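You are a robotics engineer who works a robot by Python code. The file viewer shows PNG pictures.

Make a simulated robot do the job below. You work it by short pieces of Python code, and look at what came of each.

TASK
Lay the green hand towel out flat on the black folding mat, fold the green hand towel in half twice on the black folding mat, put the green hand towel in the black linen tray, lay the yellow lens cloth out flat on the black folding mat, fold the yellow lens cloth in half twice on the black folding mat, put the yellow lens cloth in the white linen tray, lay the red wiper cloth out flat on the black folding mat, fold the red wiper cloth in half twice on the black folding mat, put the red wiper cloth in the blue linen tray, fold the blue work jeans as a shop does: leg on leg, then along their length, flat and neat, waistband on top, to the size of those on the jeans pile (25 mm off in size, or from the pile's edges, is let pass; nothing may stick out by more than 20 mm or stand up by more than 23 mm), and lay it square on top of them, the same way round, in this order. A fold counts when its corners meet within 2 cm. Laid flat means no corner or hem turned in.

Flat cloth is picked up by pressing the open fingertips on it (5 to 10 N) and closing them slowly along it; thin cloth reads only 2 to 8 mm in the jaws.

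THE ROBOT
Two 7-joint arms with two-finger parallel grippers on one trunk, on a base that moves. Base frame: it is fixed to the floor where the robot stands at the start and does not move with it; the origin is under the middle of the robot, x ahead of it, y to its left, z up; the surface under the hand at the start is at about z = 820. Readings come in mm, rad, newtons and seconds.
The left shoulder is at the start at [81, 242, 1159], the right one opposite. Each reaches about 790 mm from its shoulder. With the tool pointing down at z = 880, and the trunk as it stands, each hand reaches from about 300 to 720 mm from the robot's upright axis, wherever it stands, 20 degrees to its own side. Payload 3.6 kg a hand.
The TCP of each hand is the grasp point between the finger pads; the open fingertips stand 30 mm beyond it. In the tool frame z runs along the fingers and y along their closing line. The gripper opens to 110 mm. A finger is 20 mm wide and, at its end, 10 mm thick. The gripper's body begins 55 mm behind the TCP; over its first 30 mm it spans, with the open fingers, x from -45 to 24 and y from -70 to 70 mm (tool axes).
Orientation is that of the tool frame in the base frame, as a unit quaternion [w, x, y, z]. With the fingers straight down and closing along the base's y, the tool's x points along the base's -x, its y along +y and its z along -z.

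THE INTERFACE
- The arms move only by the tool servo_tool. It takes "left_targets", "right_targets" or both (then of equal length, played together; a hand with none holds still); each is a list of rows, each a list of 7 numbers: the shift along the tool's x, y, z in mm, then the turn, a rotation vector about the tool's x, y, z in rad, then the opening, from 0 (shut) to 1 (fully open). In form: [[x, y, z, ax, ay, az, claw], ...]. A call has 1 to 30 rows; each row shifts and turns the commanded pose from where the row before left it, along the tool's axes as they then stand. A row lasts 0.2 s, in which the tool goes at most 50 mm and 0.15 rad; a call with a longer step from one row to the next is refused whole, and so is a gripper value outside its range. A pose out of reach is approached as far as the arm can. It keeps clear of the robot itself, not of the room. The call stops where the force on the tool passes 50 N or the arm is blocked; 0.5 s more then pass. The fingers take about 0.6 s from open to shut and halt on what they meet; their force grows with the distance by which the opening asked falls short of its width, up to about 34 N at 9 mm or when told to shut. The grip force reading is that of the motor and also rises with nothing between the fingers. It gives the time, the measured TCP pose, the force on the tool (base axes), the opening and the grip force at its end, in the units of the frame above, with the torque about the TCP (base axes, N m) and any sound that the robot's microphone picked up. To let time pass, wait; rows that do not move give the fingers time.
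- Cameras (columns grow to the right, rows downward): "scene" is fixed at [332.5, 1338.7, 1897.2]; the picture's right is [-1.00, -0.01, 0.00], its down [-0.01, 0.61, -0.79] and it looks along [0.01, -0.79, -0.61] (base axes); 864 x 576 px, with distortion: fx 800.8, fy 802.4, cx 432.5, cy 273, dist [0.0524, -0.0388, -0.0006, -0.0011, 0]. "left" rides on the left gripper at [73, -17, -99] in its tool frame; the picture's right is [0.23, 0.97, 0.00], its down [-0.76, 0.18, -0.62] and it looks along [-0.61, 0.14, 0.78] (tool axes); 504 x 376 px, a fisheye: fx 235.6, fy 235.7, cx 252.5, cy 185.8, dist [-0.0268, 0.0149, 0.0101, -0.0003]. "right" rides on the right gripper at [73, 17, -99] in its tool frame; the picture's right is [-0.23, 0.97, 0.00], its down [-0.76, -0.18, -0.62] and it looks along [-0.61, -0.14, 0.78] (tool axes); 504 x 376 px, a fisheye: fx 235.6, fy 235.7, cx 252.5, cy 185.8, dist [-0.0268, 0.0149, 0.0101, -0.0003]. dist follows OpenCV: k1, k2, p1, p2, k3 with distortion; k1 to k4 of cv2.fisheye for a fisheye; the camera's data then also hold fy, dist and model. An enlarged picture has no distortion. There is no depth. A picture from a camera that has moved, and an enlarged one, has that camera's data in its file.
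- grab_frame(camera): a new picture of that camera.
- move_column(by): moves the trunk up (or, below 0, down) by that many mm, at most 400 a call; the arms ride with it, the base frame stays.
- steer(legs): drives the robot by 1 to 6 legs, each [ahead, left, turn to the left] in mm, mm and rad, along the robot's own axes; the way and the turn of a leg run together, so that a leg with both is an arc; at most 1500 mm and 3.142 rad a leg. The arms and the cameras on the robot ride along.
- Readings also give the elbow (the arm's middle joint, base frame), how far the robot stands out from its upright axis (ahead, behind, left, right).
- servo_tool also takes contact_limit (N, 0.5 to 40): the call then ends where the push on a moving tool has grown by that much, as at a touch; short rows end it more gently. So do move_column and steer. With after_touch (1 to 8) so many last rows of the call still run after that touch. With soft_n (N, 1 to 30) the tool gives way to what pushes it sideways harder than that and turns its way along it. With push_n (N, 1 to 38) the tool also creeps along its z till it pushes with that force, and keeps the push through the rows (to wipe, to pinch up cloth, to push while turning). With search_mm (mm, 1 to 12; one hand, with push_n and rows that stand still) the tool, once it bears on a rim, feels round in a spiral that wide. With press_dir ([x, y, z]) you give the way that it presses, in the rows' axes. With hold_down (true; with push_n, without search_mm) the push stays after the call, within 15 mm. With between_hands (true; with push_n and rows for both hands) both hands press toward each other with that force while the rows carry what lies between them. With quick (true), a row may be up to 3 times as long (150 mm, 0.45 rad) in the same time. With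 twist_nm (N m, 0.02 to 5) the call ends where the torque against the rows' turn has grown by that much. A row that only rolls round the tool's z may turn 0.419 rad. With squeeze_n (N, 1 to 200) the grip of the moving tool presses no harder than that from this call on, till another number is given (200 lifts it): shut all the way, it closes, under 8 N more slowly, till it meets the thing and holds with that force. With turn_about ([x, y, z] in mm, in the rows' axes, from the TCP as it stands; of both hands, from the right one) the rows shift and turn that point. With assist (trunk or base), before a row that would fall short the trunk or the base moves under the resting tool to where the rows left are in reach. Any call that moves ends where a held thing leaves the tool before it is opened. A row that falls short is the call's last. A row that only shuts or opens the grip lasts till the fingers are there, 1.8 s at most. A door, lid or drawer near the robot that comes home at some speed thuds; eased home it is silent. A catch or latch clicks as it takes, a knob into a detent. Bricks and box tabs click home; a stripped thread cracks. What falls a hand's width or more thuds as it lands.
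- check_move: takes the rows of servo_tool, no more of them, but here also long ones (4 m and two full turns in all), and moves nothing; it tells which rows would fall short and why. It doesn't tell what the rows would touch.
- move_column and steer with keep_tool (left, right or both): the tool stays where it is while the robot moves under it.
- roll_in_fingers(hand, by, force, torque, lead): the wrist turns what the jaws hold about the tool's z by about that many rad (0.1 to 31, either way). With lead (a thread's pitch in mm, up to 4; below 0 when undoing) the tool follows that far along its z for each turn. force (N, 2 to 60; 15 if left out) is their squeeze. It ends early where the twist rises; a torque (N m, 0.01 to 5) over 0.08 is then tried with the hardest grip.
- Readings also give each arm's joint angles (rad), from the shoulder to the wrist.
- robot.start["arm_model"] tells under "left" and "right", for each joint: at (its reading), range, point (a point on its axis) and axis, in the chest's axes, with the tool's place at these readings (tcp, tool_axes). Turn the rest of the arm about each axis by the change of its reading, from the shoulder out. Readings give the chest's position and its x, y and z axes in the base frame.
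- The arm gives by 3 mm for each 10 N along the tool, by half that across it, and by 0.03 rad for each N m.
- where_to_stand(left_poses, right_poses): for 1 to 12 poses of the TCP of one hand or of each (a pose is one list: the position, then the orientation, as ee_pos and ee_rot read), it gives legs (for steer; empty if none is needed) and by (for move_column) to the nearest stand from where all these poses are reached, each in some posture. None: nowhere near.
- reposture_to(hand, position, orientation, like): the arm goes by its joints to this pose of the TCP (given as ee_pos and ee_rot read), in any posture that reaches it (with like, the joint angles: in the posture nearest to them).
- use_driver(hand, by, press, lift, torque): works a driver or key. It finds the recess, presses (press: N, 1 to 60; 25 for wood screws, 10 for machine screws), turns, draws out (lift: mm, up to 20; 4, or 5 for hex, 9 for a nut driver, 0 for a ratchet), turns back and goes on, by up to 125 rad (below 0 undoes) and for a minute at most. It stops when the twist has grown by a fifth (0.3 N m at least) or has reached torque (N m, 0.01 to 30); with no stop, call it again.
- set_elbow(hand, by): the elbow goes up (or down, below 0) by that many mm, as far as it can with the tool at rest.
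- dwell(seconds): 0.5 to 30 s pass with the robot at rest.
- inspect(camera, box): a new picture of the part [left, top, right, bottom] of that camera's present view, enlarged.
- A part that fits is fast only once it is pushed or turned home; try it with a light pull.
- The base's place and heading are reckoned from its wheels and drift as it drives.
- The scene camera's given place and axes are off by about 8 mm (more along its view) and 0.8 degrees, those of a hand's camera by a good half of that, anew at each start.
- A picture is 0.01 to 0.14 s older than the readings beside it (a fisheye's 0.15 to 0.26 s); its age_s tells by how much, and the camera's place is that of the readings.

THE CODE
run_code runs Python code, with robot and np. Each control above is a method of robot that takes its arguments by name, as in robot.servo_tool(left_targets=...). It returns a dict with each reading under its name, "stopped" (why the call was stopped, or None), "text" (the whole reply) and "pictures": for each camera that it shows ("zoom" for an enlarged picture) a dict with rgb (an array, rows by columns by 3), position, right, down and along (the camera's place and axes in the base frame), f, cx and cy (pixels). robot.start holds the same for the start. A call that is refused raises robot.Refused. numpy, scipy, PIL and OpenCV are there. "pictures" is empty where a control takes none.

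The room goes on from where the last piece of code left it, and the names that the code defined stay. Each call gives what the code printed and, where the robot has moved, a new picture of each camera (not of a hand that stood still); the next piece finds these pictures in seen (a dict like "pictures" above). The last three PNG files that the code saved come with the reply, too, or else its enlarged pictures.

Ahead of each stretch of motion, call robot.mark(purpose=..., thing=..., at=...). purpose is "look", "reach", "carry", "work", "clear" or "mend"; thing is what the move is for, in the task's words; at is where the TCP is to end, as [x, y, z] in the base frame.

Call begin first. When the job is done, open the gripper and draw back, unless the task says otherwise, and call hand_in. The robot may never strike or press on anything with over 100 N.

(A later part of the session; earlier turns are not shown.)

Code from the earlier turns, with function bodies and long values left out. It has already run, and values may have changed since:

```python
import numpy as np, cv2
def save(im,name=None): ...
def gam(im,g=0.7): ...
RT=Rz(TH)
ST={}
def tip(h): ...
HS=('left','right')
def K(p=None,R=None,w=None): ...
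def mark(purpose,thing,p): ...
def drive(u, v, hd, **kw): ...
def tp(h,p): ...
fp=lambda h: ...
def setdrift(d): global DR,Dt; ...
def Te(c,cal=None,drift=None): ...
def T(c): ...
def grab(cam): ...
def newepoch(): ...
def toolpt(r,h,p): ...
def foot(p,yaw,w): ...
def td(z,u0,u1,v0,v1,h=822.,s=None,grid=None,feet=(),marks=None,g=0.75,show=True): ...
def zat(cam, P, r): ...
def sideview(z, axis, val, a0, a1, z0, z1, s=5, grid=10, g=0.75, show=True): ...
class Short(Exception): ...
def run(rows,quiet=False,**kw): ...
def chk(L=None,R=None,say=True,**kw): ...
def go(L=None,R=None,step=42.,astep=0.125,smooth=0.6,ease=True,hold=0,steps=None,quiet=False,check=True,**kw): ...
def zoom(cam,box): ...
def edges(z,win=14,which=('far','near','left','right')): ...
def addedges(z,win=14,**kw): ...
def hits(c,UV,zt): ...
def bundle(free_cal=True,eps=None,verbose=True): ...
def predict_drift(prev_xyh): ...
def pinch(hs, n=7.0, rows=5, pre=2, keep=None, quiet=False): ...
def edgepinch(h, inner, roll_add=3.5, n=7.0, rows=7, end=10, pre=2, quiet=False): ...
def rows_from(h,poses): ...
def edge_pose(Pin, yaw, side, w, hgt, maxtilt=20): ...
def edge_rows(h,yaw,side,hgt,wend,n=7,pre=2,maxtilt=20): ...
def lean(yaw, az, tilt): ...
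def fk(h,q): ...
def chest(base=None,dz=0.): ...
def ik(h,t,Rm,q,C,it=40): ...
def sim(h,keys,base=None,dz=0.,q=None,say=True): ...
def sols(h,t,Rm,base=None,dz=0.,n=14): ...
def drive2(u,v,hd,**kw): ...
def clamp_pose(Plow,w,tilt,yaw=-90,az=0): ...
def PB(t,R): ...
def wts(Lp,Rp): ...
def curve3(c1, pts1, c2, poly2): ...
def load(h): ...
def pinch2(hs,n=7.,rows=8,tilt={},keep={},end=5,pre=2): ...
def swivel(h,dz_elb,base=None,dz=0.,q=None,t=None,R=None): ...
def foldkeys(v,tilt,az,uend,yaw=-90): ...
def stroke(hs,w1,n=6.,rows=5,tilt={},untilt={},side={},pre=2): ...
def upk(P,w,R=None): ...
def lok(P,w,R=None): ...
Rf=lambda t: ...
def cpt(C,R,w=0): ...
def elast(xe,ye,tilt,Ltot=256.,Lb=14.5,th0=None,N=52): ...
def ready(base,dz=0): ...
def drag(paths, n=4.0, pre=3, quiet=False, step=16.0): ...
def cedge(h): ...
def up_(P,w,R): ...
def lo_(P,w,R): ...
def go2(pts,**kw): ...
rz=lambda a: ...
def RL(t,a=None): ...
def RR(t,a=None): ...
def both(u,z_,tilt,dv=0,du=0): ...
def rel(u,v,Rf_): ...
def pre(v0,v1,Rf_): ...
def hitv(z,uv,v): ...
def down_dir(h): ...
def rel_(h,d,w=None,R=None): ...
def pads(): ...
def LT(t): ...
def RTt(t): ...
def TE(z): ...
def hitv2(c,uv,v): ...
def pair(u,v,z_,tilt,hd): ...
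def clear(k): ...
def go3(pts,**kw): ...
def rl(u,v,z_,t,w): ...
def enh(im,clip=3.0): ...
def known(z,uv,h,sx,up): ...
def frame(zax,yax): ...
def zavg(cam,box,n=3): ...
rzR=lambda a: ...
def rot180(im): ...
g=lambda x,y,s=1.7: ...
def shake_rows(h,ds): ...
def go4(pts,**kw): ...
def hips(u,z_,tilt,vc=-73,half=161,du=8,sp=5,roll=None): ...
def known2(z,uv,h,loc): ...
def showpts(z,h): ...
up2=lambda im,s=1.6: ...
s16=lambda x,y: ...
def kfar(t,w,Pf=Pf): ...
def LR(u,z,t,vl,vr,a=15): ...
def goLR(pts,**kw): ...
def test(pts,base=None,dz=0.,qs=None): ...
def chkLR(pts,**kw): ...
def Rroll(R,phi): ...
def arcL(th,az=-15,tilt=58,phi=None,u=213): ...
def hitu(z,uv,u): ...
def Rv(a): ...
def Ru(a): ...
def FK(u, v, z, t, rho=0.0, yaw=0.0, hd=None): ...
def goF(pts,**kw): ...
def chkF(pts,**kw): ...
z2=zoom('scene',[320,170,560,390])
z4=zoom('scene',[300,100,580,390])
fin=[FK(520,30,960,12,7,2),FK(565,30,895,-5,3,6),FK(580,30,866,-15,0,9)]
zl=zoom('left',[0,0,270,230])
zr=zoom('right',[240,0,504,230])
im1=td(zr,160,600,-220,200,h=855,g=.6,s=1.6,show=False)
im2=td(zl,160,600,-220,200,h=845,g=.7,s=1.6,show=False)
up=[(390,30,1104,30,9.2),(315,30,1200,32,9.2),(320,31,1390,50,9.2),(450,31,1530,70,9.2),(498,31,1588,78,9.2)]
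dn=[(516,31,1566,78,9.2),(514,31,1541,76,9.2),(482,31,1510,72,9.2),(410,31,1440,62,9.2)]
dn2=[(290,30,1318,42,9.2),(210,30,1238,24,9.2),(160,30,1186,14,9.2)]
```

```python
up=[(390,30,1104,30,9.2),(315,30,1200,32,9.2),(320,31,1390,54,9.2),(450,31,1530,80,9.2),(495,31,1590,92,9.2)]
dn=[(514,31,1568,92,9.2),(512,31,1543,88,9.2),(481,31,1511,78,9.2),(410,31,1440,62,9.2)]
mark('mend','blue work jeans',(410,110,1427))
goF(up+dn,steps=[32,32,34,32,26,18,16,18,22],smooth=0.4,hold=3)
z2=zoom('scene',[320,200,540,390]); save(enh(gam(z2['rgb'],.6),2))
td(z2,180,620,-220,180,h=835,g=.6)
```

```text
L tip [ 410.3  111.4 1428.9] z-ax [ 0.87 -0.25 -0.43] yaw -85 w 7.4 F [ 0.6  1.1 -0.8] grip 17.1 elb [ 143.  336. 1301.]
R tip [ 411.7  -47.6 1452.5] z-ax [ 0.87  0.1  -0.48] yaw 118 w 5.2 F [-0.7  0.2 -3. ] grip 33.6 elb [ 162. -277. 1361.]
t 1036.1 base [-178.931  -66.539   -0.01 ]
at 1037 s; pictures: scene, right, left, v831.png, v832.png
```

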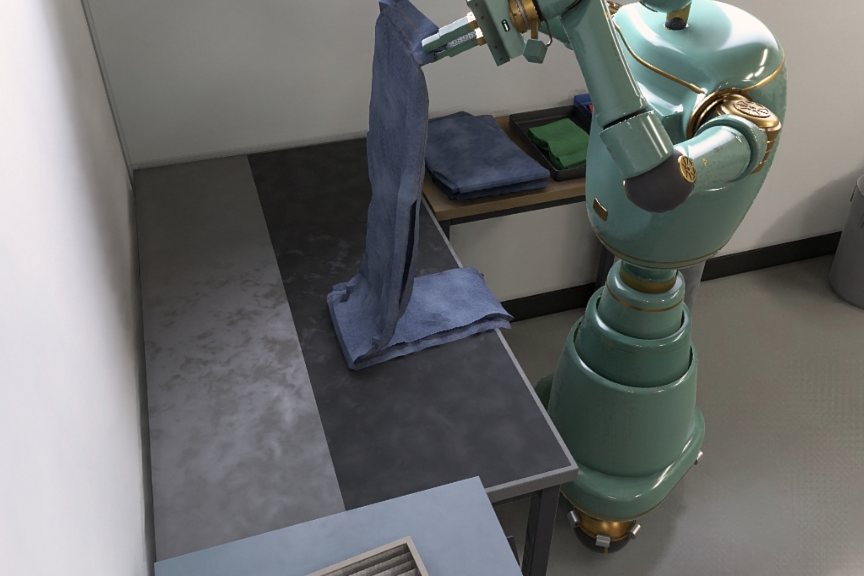

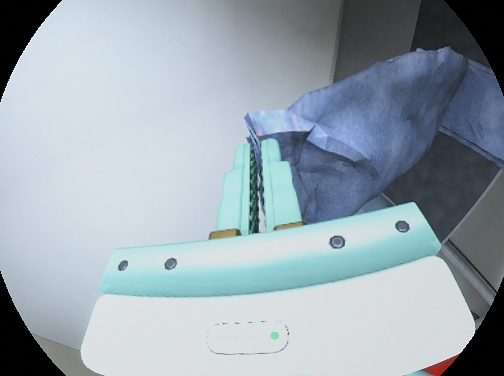

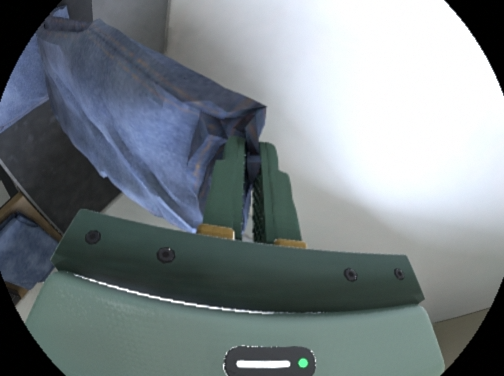

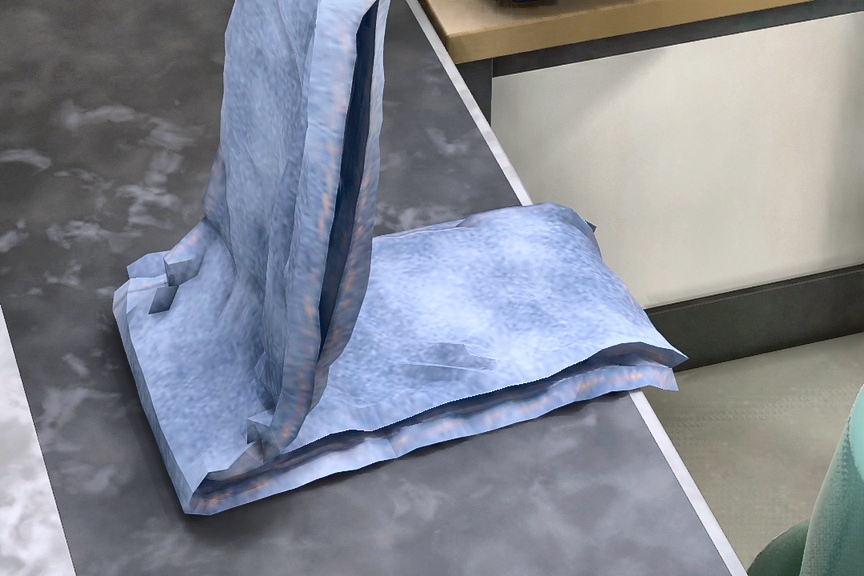

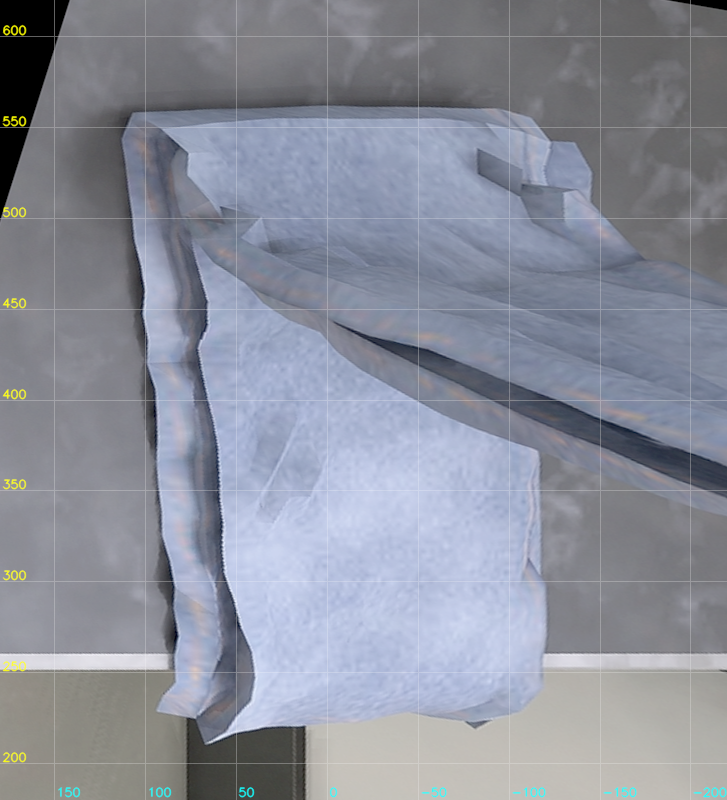

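```python
mark('work','blue work jeans',(160,111,1175))
goF([(290,32,1320,42,9.2),(210,32,1240,24,9.2),(162,32,1190,14,9.2)],step=24,smooth=0.5,hold=3)
z2=zoom('scene',[320,170,580,390]); save(enh(gam(z2['rgb'],.6),2))
z4=zoom('scene',[300,100,620,390]); im=sideview(z4,'v',132,120,600,800,1220,s=1.8,grid=20,g=.55)
```

```text
L tip [ 161.5  111.9 1177.5] z-ax [ 0.22 -0.33 -0.92] yaw -94 w 7.1 F [ 0.3 -0.2 -1.1] grip 16.3 elb [  46.  438. 1260.]
R tip [ 161.5  -46.1 1204.2] z-ax [ 0.24  0.03 -0.97] yaw 98 w 4.8 F [ 0.1  0.7 -1.8] grip 34.0 elb [ 160. -332. 1371.]
t 1041.2 base [-178.931  -66.539   -0.01 ]
at 1042 s; pictures: scene, right, left, v833.png, v834.png
```

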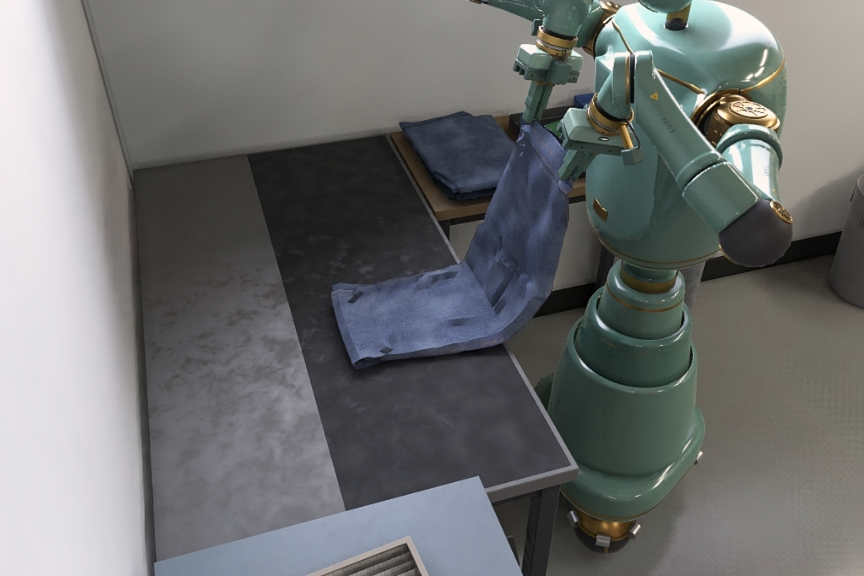

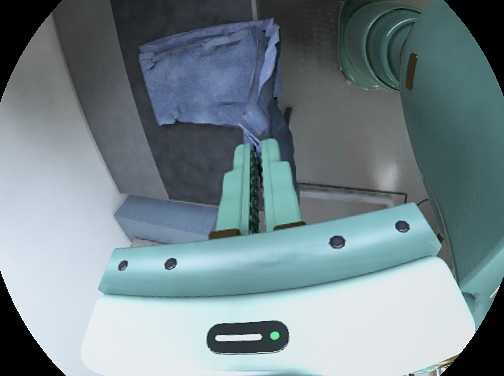

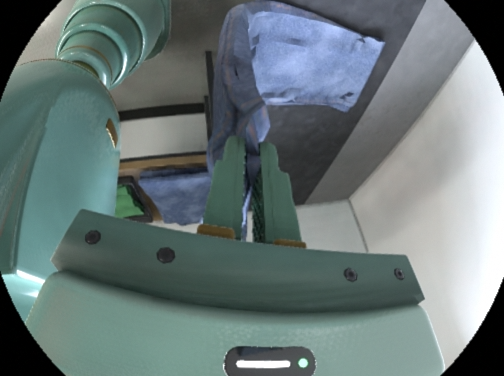

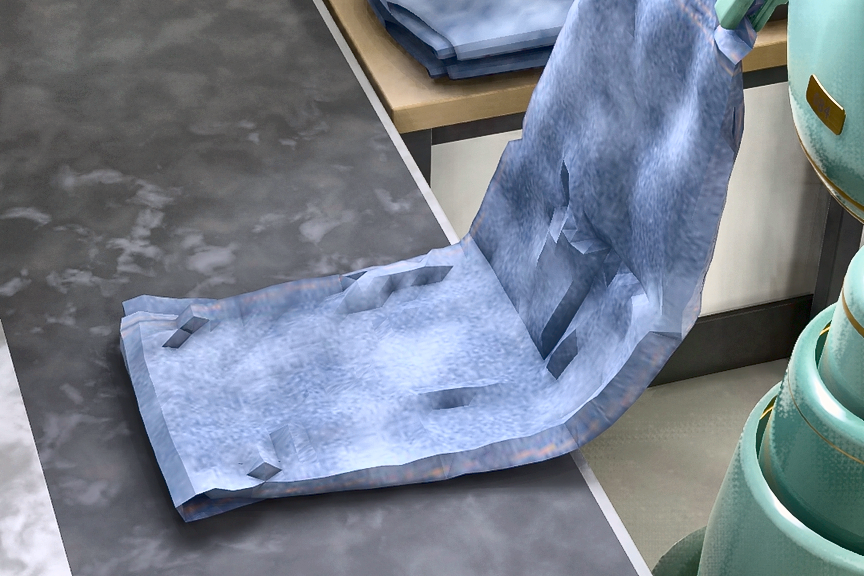

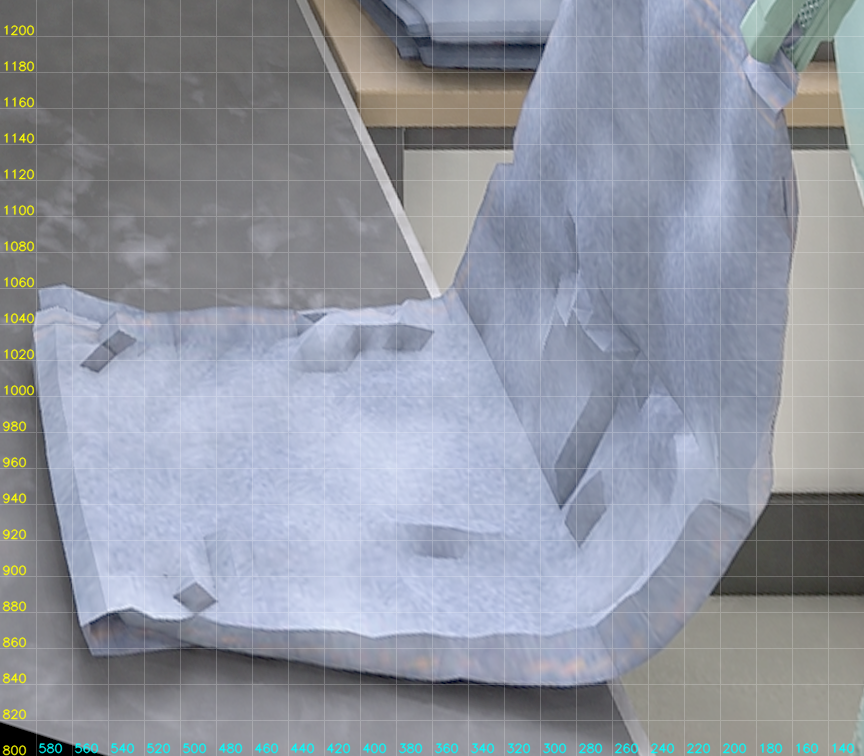

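```python
mark('work','blue work jeans',(335,116,1100))
goF([(138,33,1154,10,9.2),(140,33,1122,10,9.2),(230,35,1120,20,9.2),(330,37,1108,28,9.2)],step=20,smooth=0.5,hold=3)
z2=zoom('scene',[320,170,560,390]); save(enh(gam(z2['rgb'],.6),2))
z4=zoom('scene',[300,100,580,390]); im=sideview(z4,'v',135,160,600,800,1180,s=2,grid=20,g=.55)
zr=zoom('right',[230,0,490,230]); zl=zoom('left',[20,0,280,230])
im1=td(zr,160,600,-220,200,h=845,g=.6,s=1.6,show=False); im2=td(zl,160,600,-220,200,h=845,g=.7,s=1.6,show=False)
save(np.hstack([im2,im1]))
```

```text
Traceback (most recent call last):
  File "code473", line 2, in <module>
    goF([(138,33,1154,10,9.2),(140,33,1122,10,9.2),(230,35,1120,20,9.2),(330,37,1108,28,9.2)],step=20,smooth=0.5,hold=3)
    ~~~^^^^^^^^^^^^^^^^^^^^^^^^^^^^^^^^^^^^^^^^^^^^^^^^^^^^^^^^^^^^^^^^^^^^^^^^^^^^^^^^^^^^^^^^^^^^^^^^^^^^^^^^^^^^^^^^^
  File "code451", line 12, in goF
    ks=[FK(*p) for p in pts]; return go(L=[k[0] for k in ks],R=[k[1] for k in ks],**kw)
                                     ~~^^^^^^^^^^^^^^^^^^^^^^^^^^^^^^^^^^^^^^^^^^^^^^^^
Short: not moved: left hand would fall short: row 4 (row 4: joint 4 at its end (1 is at the shoulder); short by 14.0 mm and 0.0 rad; another posture of the arm reaches the last pose; with assist the robot looks for a place from which the rows are in reach)
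at 1042 s; pictures: scene
```

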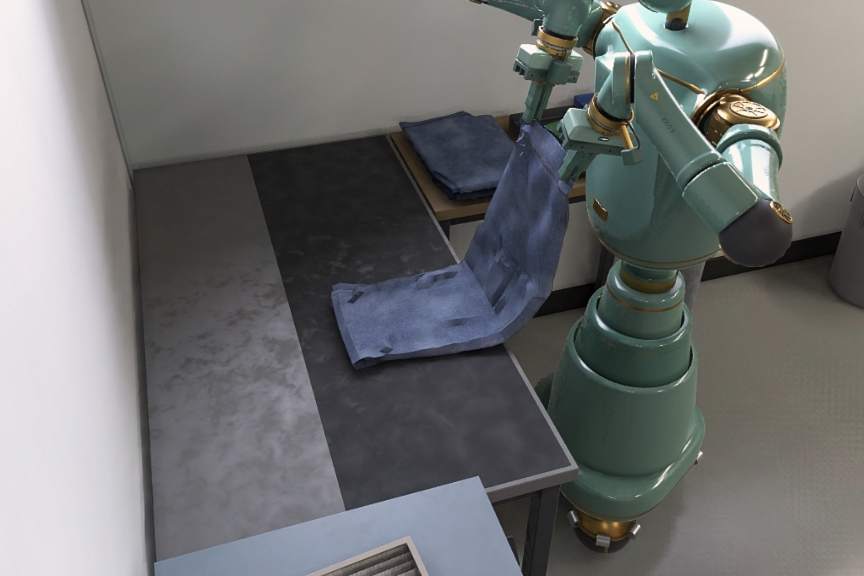

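```python
pts=[(140,33,1154,3,9.2),(143,33,1122,-2,9.2),(230,35,1120,10,9.2),(330,37,1108,24,9.2)]
goF(pts,step=20,smooth=0.5,hold=3)
z2=zoom('scene',[320,170,560,390]); save(enh(gam(z2['rgb'],.6),2))
z4=zoom('scene',[300,100,580,390]); im=sideview(z4,'v',135,160,600,800,1180,s=2,grid=20,g=.55)
zr=zoom('right',[230,0,490,230]); zl=zoom('left',[20,0,280,230])
im1=td(zr,160,600,-220,200,h=845,g=.6,s=1.6,show=False); im2=td(zl,160,600,-220,200,h=845,g=.7,s=1.6,show=False)
save(np.hstack([im2,im1]))
```

```text
L tip [ 330.   116.7 1096.1] z-ax [ 0.39 -0.33 -0.86] yaw -92 w 6.8 F [-1.  -0.3 -0.9] grip 15.7 elb [  83.  407. 1182.]
R tip [ 329.6  -44.  1119.6] z-ax [ 0.4   0.04 -0.92] yaw 100 w 4.8 F [-0.4 -0.4 -1.5] grip 33.8 elb [ 190. -326. 1242.]
t 1045.8 base [-178.931  -66.539   -0.01 ]
at 1047 s; pictures: scene, right, left, v835.png, v836.png, v837.png
```

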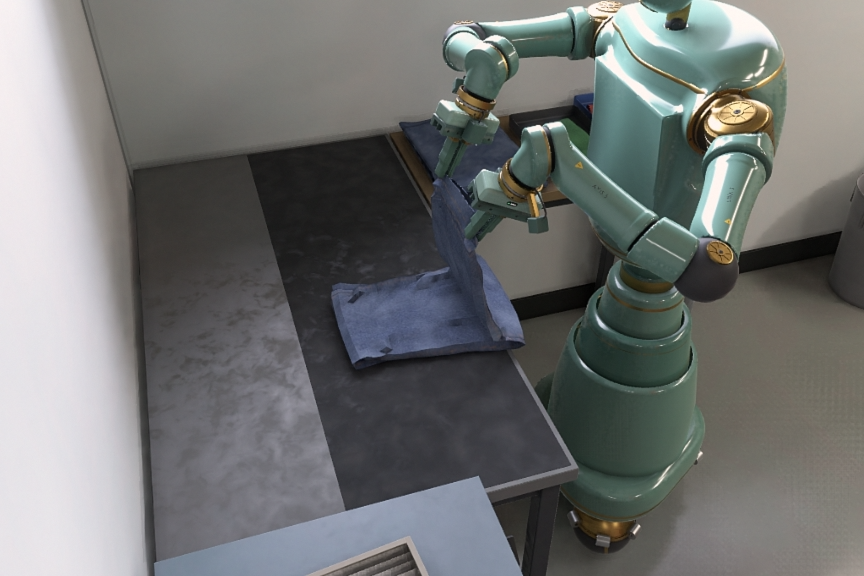

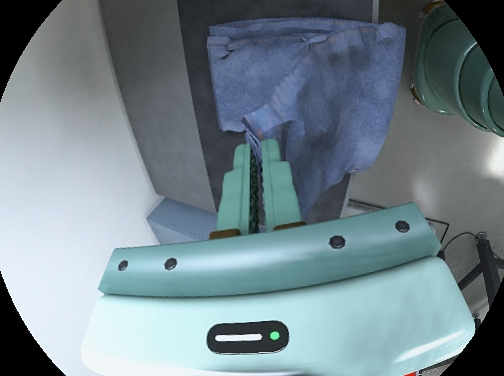

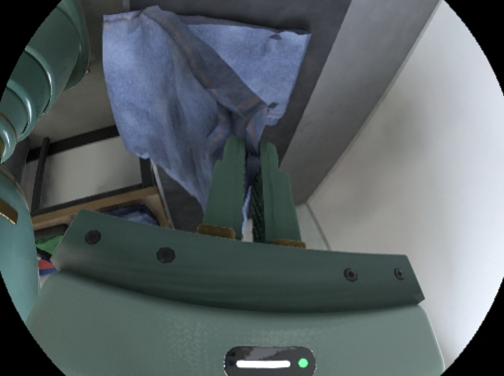

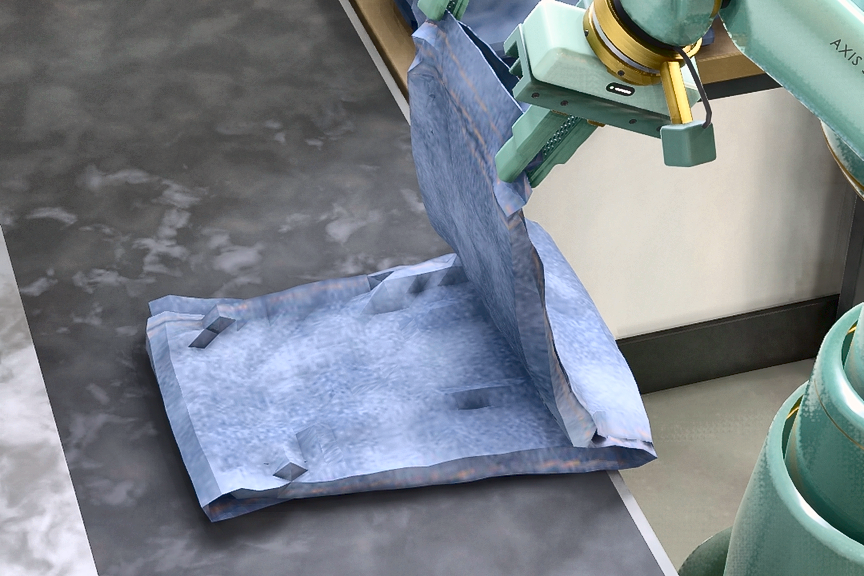

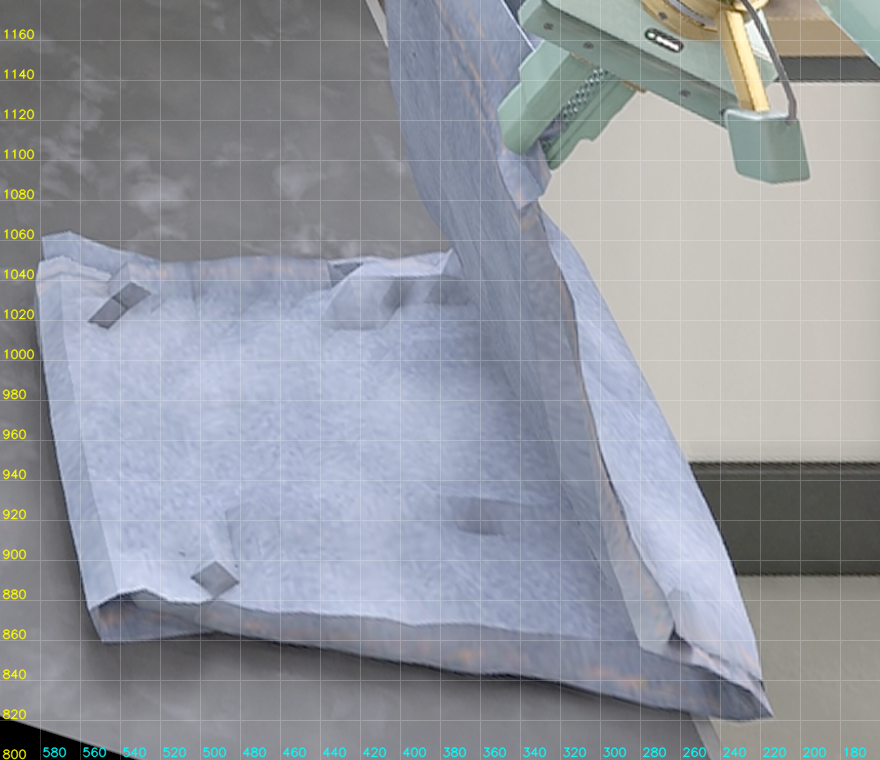

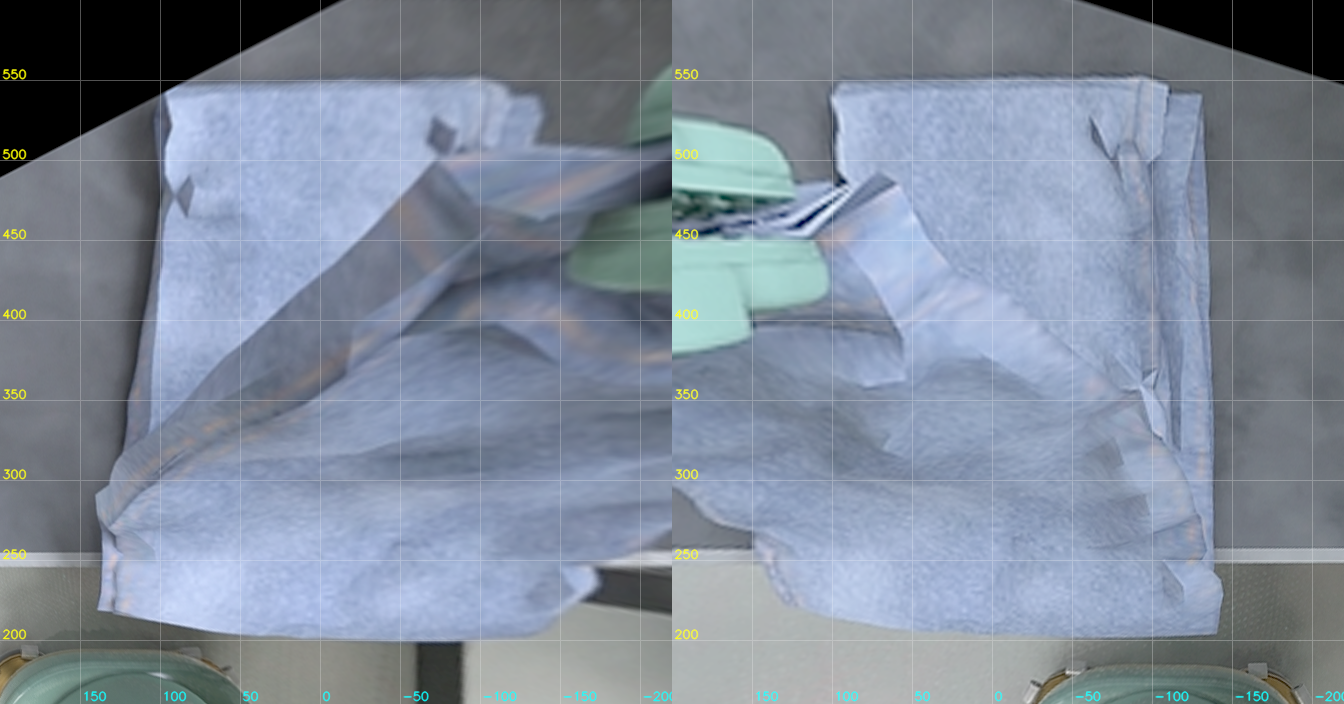

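```python
mark('work','blue work jeans',(430,120,1000))
goF([(380,39,1063,24,9.2),(430,41,1014,22,9.2)],step=20,hold=3)
z2=zoom('scene',[320,170,560,390]); save(enh(gam(z2['rgb'],.6),2))
zr=zoom('right',[230,0,504,230]); zl=zoom('left',[0,0,280,230])
im1=td(zr,160,600,-220,200,h=852,g=.6,s=1.6,show=False); im2=td(zl,160,600,-220,200,h=845,g=.7,s=1.6,show=False)
save(np.hstack([im2,im1]))
z4=zoom('scene',[300,100,580,390]); im=sideview(z4,'v',138,160,600,800,1100,s=2,grid=20,g=.55)
```

```text
L tip [ 429.8  119.4 1001.2] z-ax [ 0.36 -0.32 -0.88] yaw -93 w 6.9 F [ 0.  -0.5 -1.3] grip 15.6 elb [ 117.  357. 1136.]
R tip [ 431.3  -39.8 1028.2] z-ax [ 0.38  0.03 -0.92] yaw 100 w 4.8 F [-0.2  0.5 -1.1] grip 34.1 elb [ 184. -278. 1181.]
t 1049.1 base [-178.931  -66.539   -0.01 ]
at 1049 s; pictures: scene, right, left, v838.png, v839.png, v840.png
```

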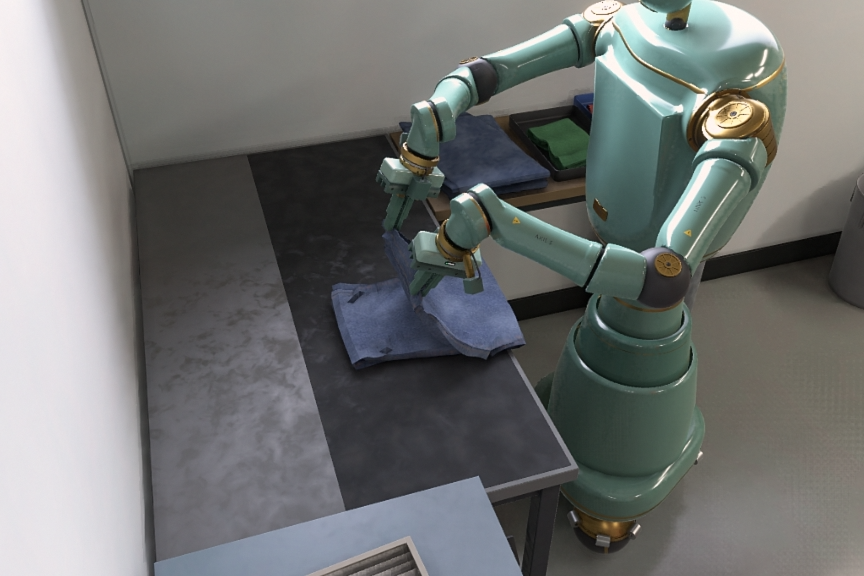

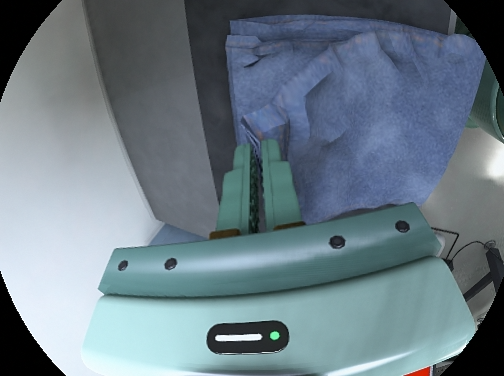

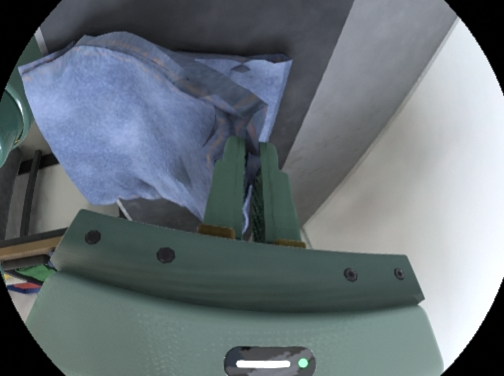

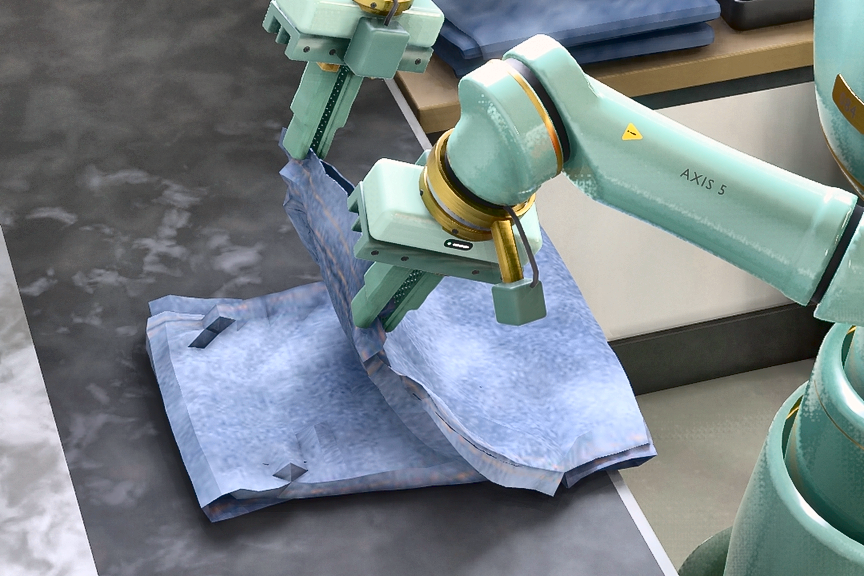

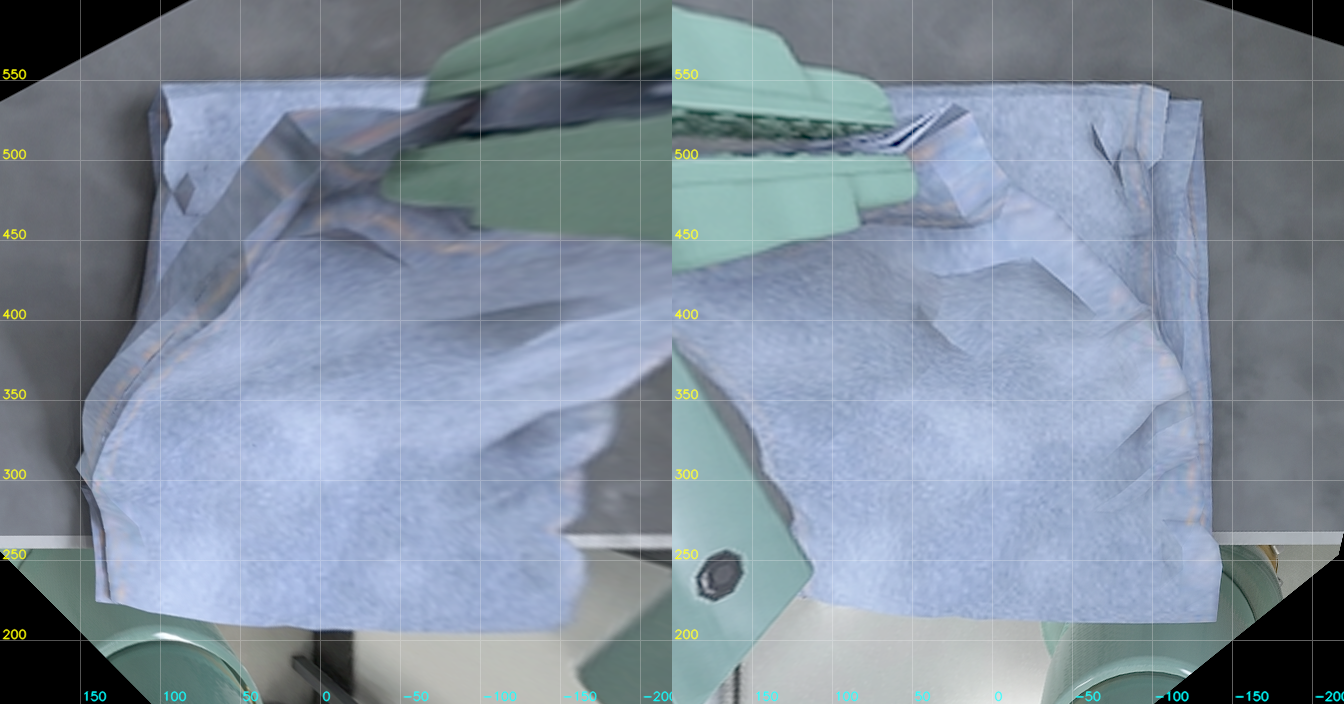

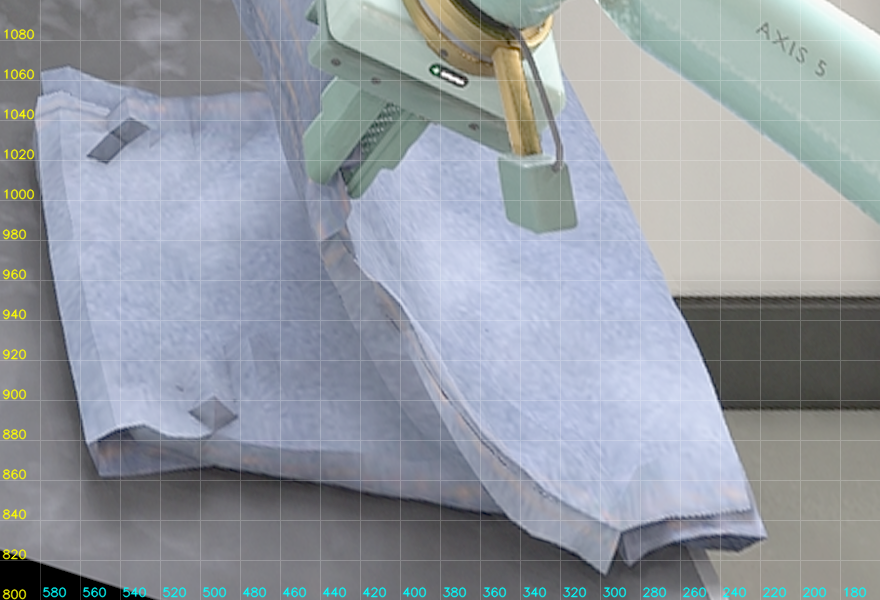

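```python
mid=(450,36,996,24,10)
fin=[FK(*mid),FK(500,33,940,10,8,3),FK(540,31,890,-4,3,8),FK(560,31,866,-14,0,11)]
for base,dz in (((-15,30,0),0),((-5,30,0),0),((-15,30,0),-80)):
    for i,h in enumerate(HS):
        print(h,base,dz); sim(h,[k[i] for k in fin],base=base,dz=dz)
import inspect
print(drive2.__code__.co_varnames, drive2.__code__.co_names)
```

```text
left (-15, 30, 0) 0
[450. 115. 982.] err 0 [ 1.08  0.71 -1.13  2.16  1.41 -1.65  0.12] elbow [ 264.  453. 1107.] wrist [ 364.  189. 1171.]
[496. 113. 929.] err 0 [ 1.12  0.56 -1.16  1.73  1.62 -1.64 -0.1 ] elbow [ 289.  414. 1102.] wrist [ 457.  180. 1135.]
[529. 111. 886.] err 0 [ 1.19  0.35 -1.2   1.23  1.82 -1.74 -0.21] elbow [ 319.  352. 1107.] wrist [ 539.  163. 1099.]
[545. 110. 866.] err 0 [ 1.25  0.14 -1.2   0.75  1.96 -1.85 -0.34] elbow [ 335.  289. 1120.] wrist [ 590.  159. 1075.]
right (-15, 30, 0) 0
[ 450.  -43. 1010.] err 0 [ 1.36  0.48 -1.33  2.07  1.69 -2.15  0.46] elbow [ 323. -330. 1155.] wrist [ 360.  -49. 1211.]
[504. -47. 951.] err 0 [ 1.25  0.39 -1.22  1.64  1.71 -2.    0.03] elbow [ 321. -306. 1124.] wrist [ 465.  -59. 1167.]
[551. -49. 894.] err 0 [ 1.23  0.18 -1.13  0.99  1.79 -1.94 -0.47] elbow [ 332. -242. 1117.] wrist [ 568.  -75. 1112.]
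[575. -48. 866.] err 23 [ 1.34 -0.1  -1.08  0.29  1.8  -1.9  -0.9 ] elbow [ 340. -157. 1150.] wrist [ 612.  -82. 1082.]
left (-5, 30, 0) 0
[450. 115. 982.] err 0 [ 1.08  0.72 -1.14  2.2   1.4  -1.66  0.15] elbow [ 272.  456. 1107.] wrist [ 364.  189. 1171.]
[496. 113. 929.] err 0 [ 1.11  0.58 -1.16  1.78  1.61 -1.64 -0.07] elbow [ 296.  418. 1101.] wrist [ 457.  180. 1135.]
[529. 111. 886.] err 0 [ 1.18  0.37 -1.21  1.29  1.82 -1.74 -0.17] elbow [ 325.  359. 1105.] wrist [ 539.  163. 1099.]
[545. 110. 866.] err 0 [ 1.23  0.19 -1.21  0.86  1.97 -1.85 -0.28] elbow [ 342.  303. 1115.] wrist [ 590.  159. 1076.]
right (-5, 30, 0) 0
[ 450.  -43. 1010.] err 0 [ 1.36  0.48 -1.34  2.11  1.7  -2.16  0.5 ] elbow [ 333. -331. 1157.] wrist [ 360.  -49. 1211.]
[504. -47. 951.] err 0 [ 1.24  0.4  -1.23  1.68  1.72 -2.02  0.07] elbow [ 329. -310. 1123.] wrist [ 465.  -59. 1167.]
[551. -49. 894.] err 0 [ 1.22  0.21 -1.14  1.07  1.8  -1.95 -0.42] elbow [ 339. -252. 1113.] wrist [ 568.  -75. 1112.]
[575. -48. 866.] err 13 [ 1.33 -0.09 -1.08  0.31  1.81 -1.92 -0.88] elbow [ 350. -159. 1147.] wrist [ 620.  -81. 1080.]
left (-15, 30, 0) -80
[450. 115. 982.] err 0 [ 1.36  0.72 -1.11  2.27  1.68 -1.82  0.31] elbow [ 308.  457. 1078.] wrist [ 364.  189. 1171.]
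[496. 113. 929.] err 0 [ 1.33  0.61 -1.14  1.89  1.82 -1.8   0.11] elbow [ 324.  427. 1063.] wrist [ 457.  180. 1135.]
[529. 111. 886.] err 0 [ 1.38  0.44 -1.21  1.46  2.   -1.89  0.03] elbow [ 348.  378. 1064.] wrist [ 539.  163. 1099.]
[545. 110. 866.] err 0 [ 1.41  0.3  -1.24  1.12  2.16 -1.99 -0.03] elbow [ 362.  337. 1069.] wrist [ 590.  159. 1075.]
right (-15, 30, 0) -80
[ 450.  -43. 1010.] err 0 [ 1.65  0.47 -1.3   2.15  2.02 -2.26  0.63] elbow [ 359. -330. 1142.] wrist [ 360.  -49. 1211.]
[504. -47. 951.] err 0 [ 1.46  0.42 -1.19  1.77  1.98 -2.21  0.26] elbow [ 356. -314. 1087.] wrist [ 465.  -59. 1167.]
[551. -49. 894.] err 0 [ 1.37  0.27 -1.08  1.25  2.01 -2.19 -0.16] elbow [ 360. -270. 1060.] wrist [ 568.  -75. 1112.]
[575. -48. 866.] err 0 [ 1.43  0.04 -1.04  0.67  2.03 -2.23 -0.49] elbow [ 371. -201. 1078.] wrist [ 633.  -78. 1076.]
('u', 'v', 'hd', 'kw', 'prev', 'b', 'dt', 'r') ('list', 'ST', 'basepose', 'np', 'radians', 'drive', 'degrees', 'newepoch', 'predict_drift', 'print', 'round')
at 1049 s; pictures: none, as the robot has not moved
```

```python
goF([(455,35,992,26,10)],step=20,quiet=True)
mark('work','blue work jeans',(545,110,866))
drive2(8,14,0,keep_tool='both')
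z2=zoom('scene',[320,170,560,390]); save(enh(gam(z2['rgb'],.6),2))
print(ST['left_joint angles'],ST['right_joint angles'])
chkF([(500,33,942,10,8,3),(540,31,892,-4,3,8),(560,31,866,-14,0,11)])
```

```text
L tip [455.3 116.5 976.6] z-ax [ 0.42 -0.33 -0.84] yaw -91 w 6.9 F [-0.1 -0.7 -1.1] grip 16.0 elb [ 265.  454. 1103.]
R tip [ 457.6  -40.9 1005.2] z-ax [ 0.44  0.03 -0.9 ] yaw 102 w 4.8 F [ 0.8  0.1 -0.7] grip 34.2 elb [ 352. -333. 1160.]
t 1055.3 base [13.785 13.39   0.006]
predicted base [13.808 13.333  0.005]
[1.011, 0.775, -1.105, 2.253, 1.34, -1.639, 0.127] [1.381, 0.435, -1.393, 2.119, 1.66, -2.155, 0.555]
7 rows; every row is in reach
at 1055 s; pictures: scene, right, left, v841.png
```

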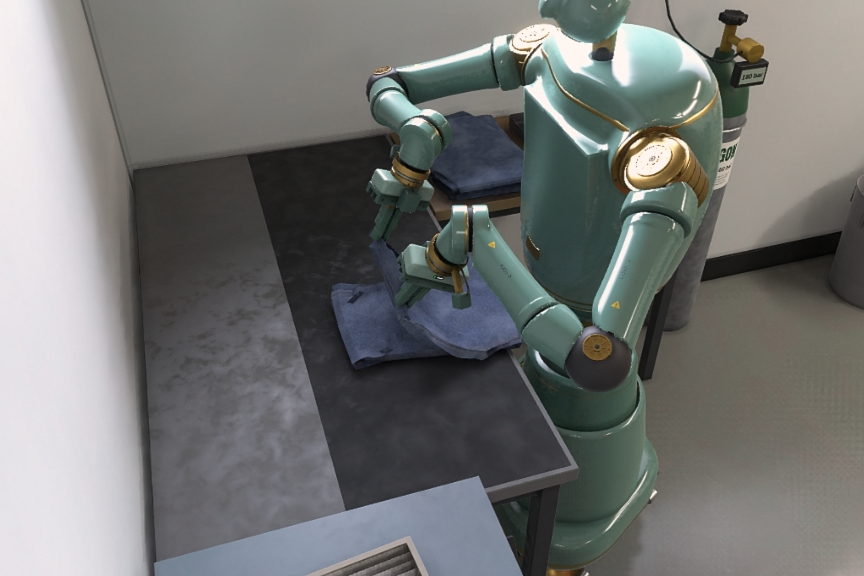

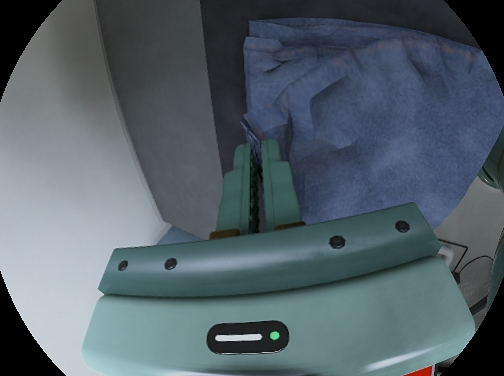

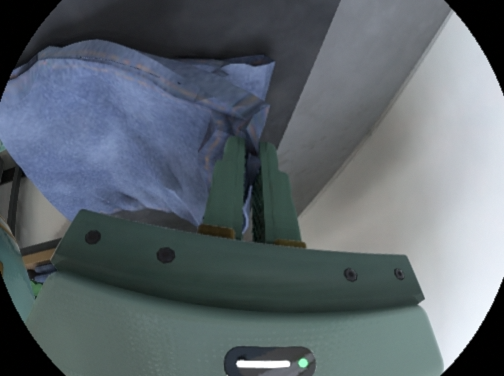

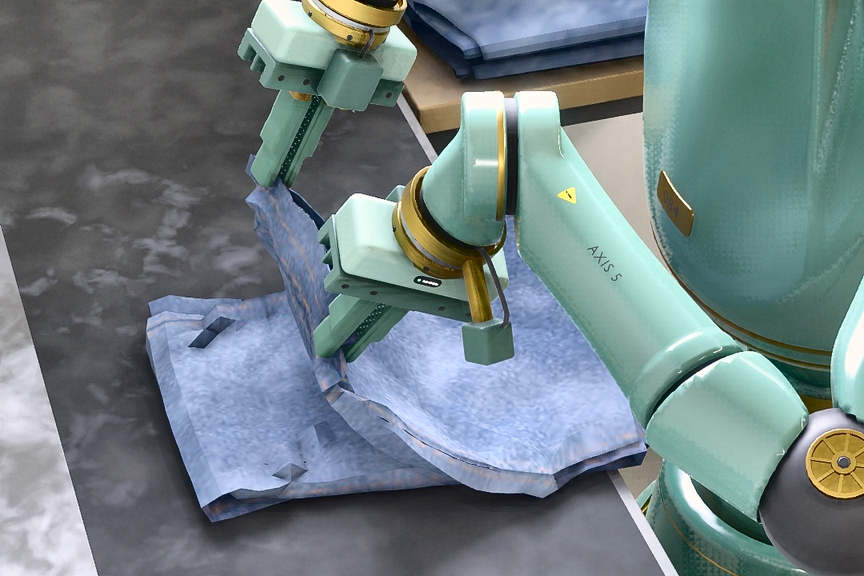

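```python
goF([(498,33,947,10,8,3),(534,31,902,-4,3,8),(553,31,874,-14,0,11)],step=16,hold=3)
z2=zoom('scene',[300,200,540,400]); save(enh(gam(z2['rgb'],.6),2))
z1=zoom('right',[170,0,440,250]); save(gam(z1['rgb'],.7))
z3=zoom('left',[70,0,340,250]); save(gam(z3['rgb'],.7))
```

```text
L tip [539.3 110.2 875. ] z-ax [-0.2  -0.23 -0.95] yaw -85 w 6.8 F [ 0.2  0.6 -0.1] grip 16.1 elb [ 346.  321. 1111.]
R tip [569.  -47.4 875.1] z-ax [-0.26  0.14 -0.96] yaw 107 w 4.8 F [-0.7  0.7  0.5] grip 34.1 elb [ 363. -185. 1138.]
t 1059.3 base [13.773 13.239  0.005]
at 1059 s; pictures: scene, right, left, v842.png, v843.png, v844.png
```

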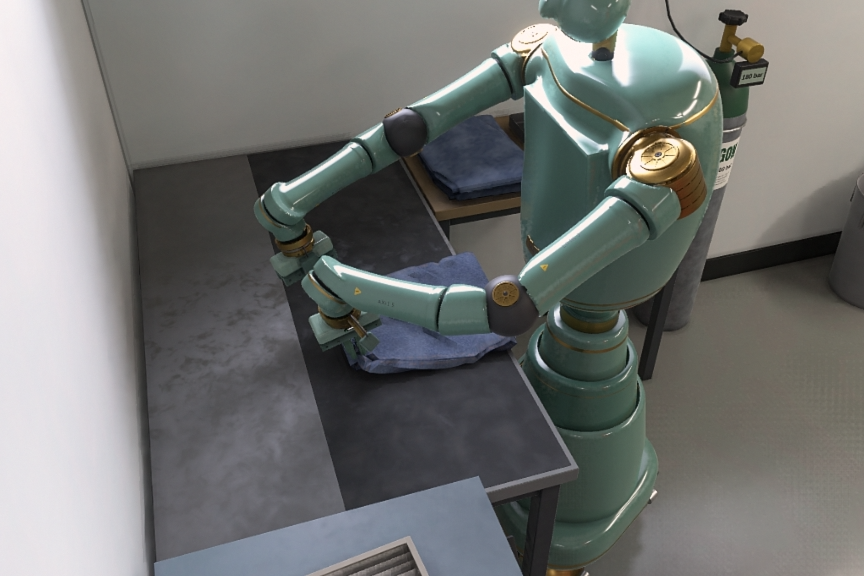

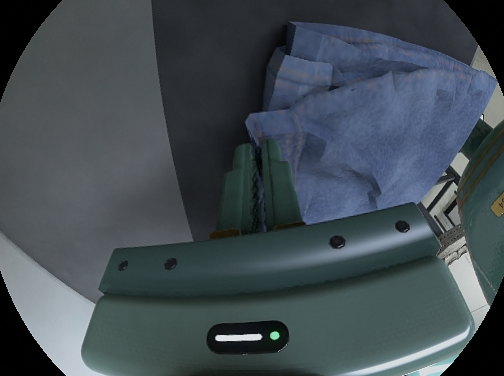

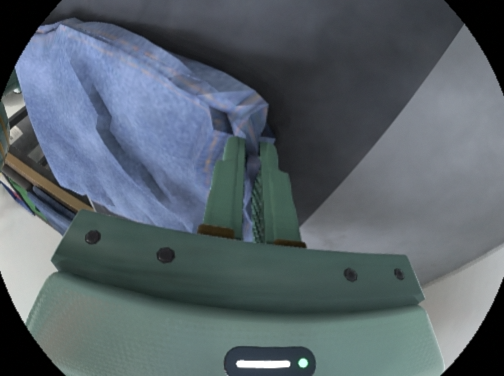

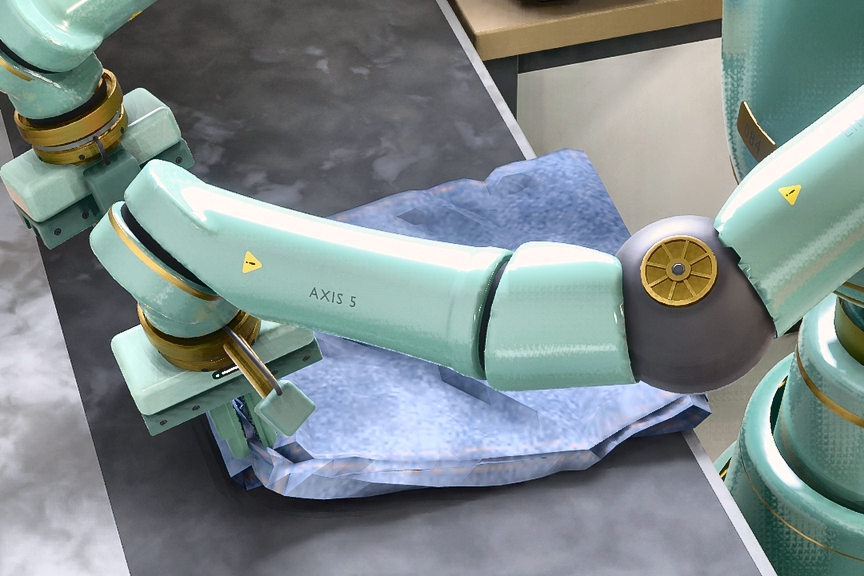

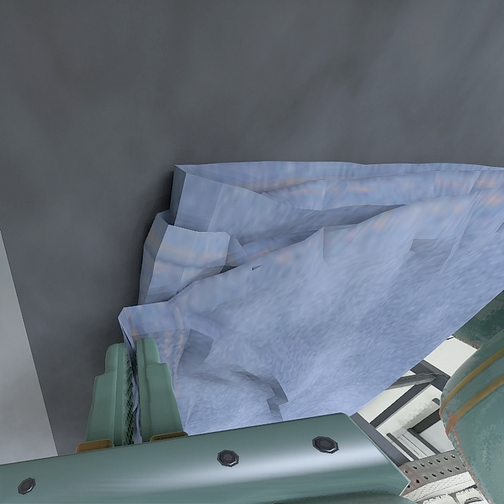

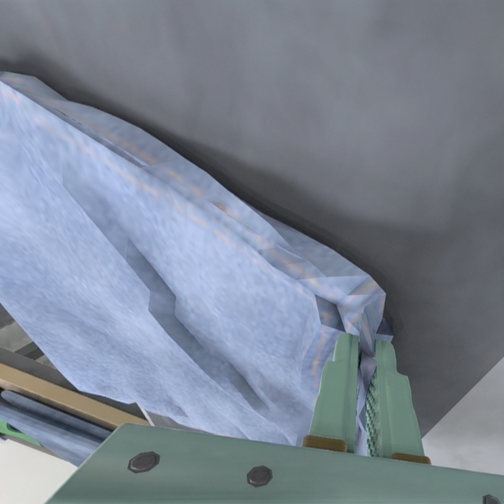

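```python
kL=K(tip('left')+[18,0,-5],FK(0,0,0,-14,0,11)[0][1]); kR=K(tip('right')+[12,0,-5],FK(0,0,0,-11,0,11)[1][1])
go(L=kL,R=kR,step=8,hold=3)
print(RT.T@np.array(ST['left_mean force']),RT.T@np.array(ST['right_mean force']))
z2=zoom('scene',[300,200,540,400]); save(enh(gam(z2['rgb'],.6),2))
zr=zoom('right',[200,0,504,260]); zl=zoom('left',[0,0,300,260])
im1=td(zr,180,640,-220,200,h=858,g=.6,s=1.6,show=False); im2=td(zl,180,640,-220,200,h=855,g=.7,s=1.6,show=False)
save(np.hstack([im2,im1]))
```

```text
L tip [556.9 111.8 869.4] z-ax [-0.21 -0.22 -0.95] yaw -85 w 6.9 F [-0.8 -0.4 -0.7] grip 16.1 elb [ 353.  298. 1113.]
R tip [580.2 -47.1 871.4] z-ax [-0.22  0.14 -0.97] yaw 107 w 4.8 F [-0.5  0.1  1. ] grip 33.7 elb [ 363. -182. 1143.]
t 1060.9 base [13.773 13.239  0.005]
[-0.277 -0.349 -0.61 ] [-1.1    0.089 -0.22 ]
at 1061 s; pictures: scene, right, left, v845.png, v846.png
```

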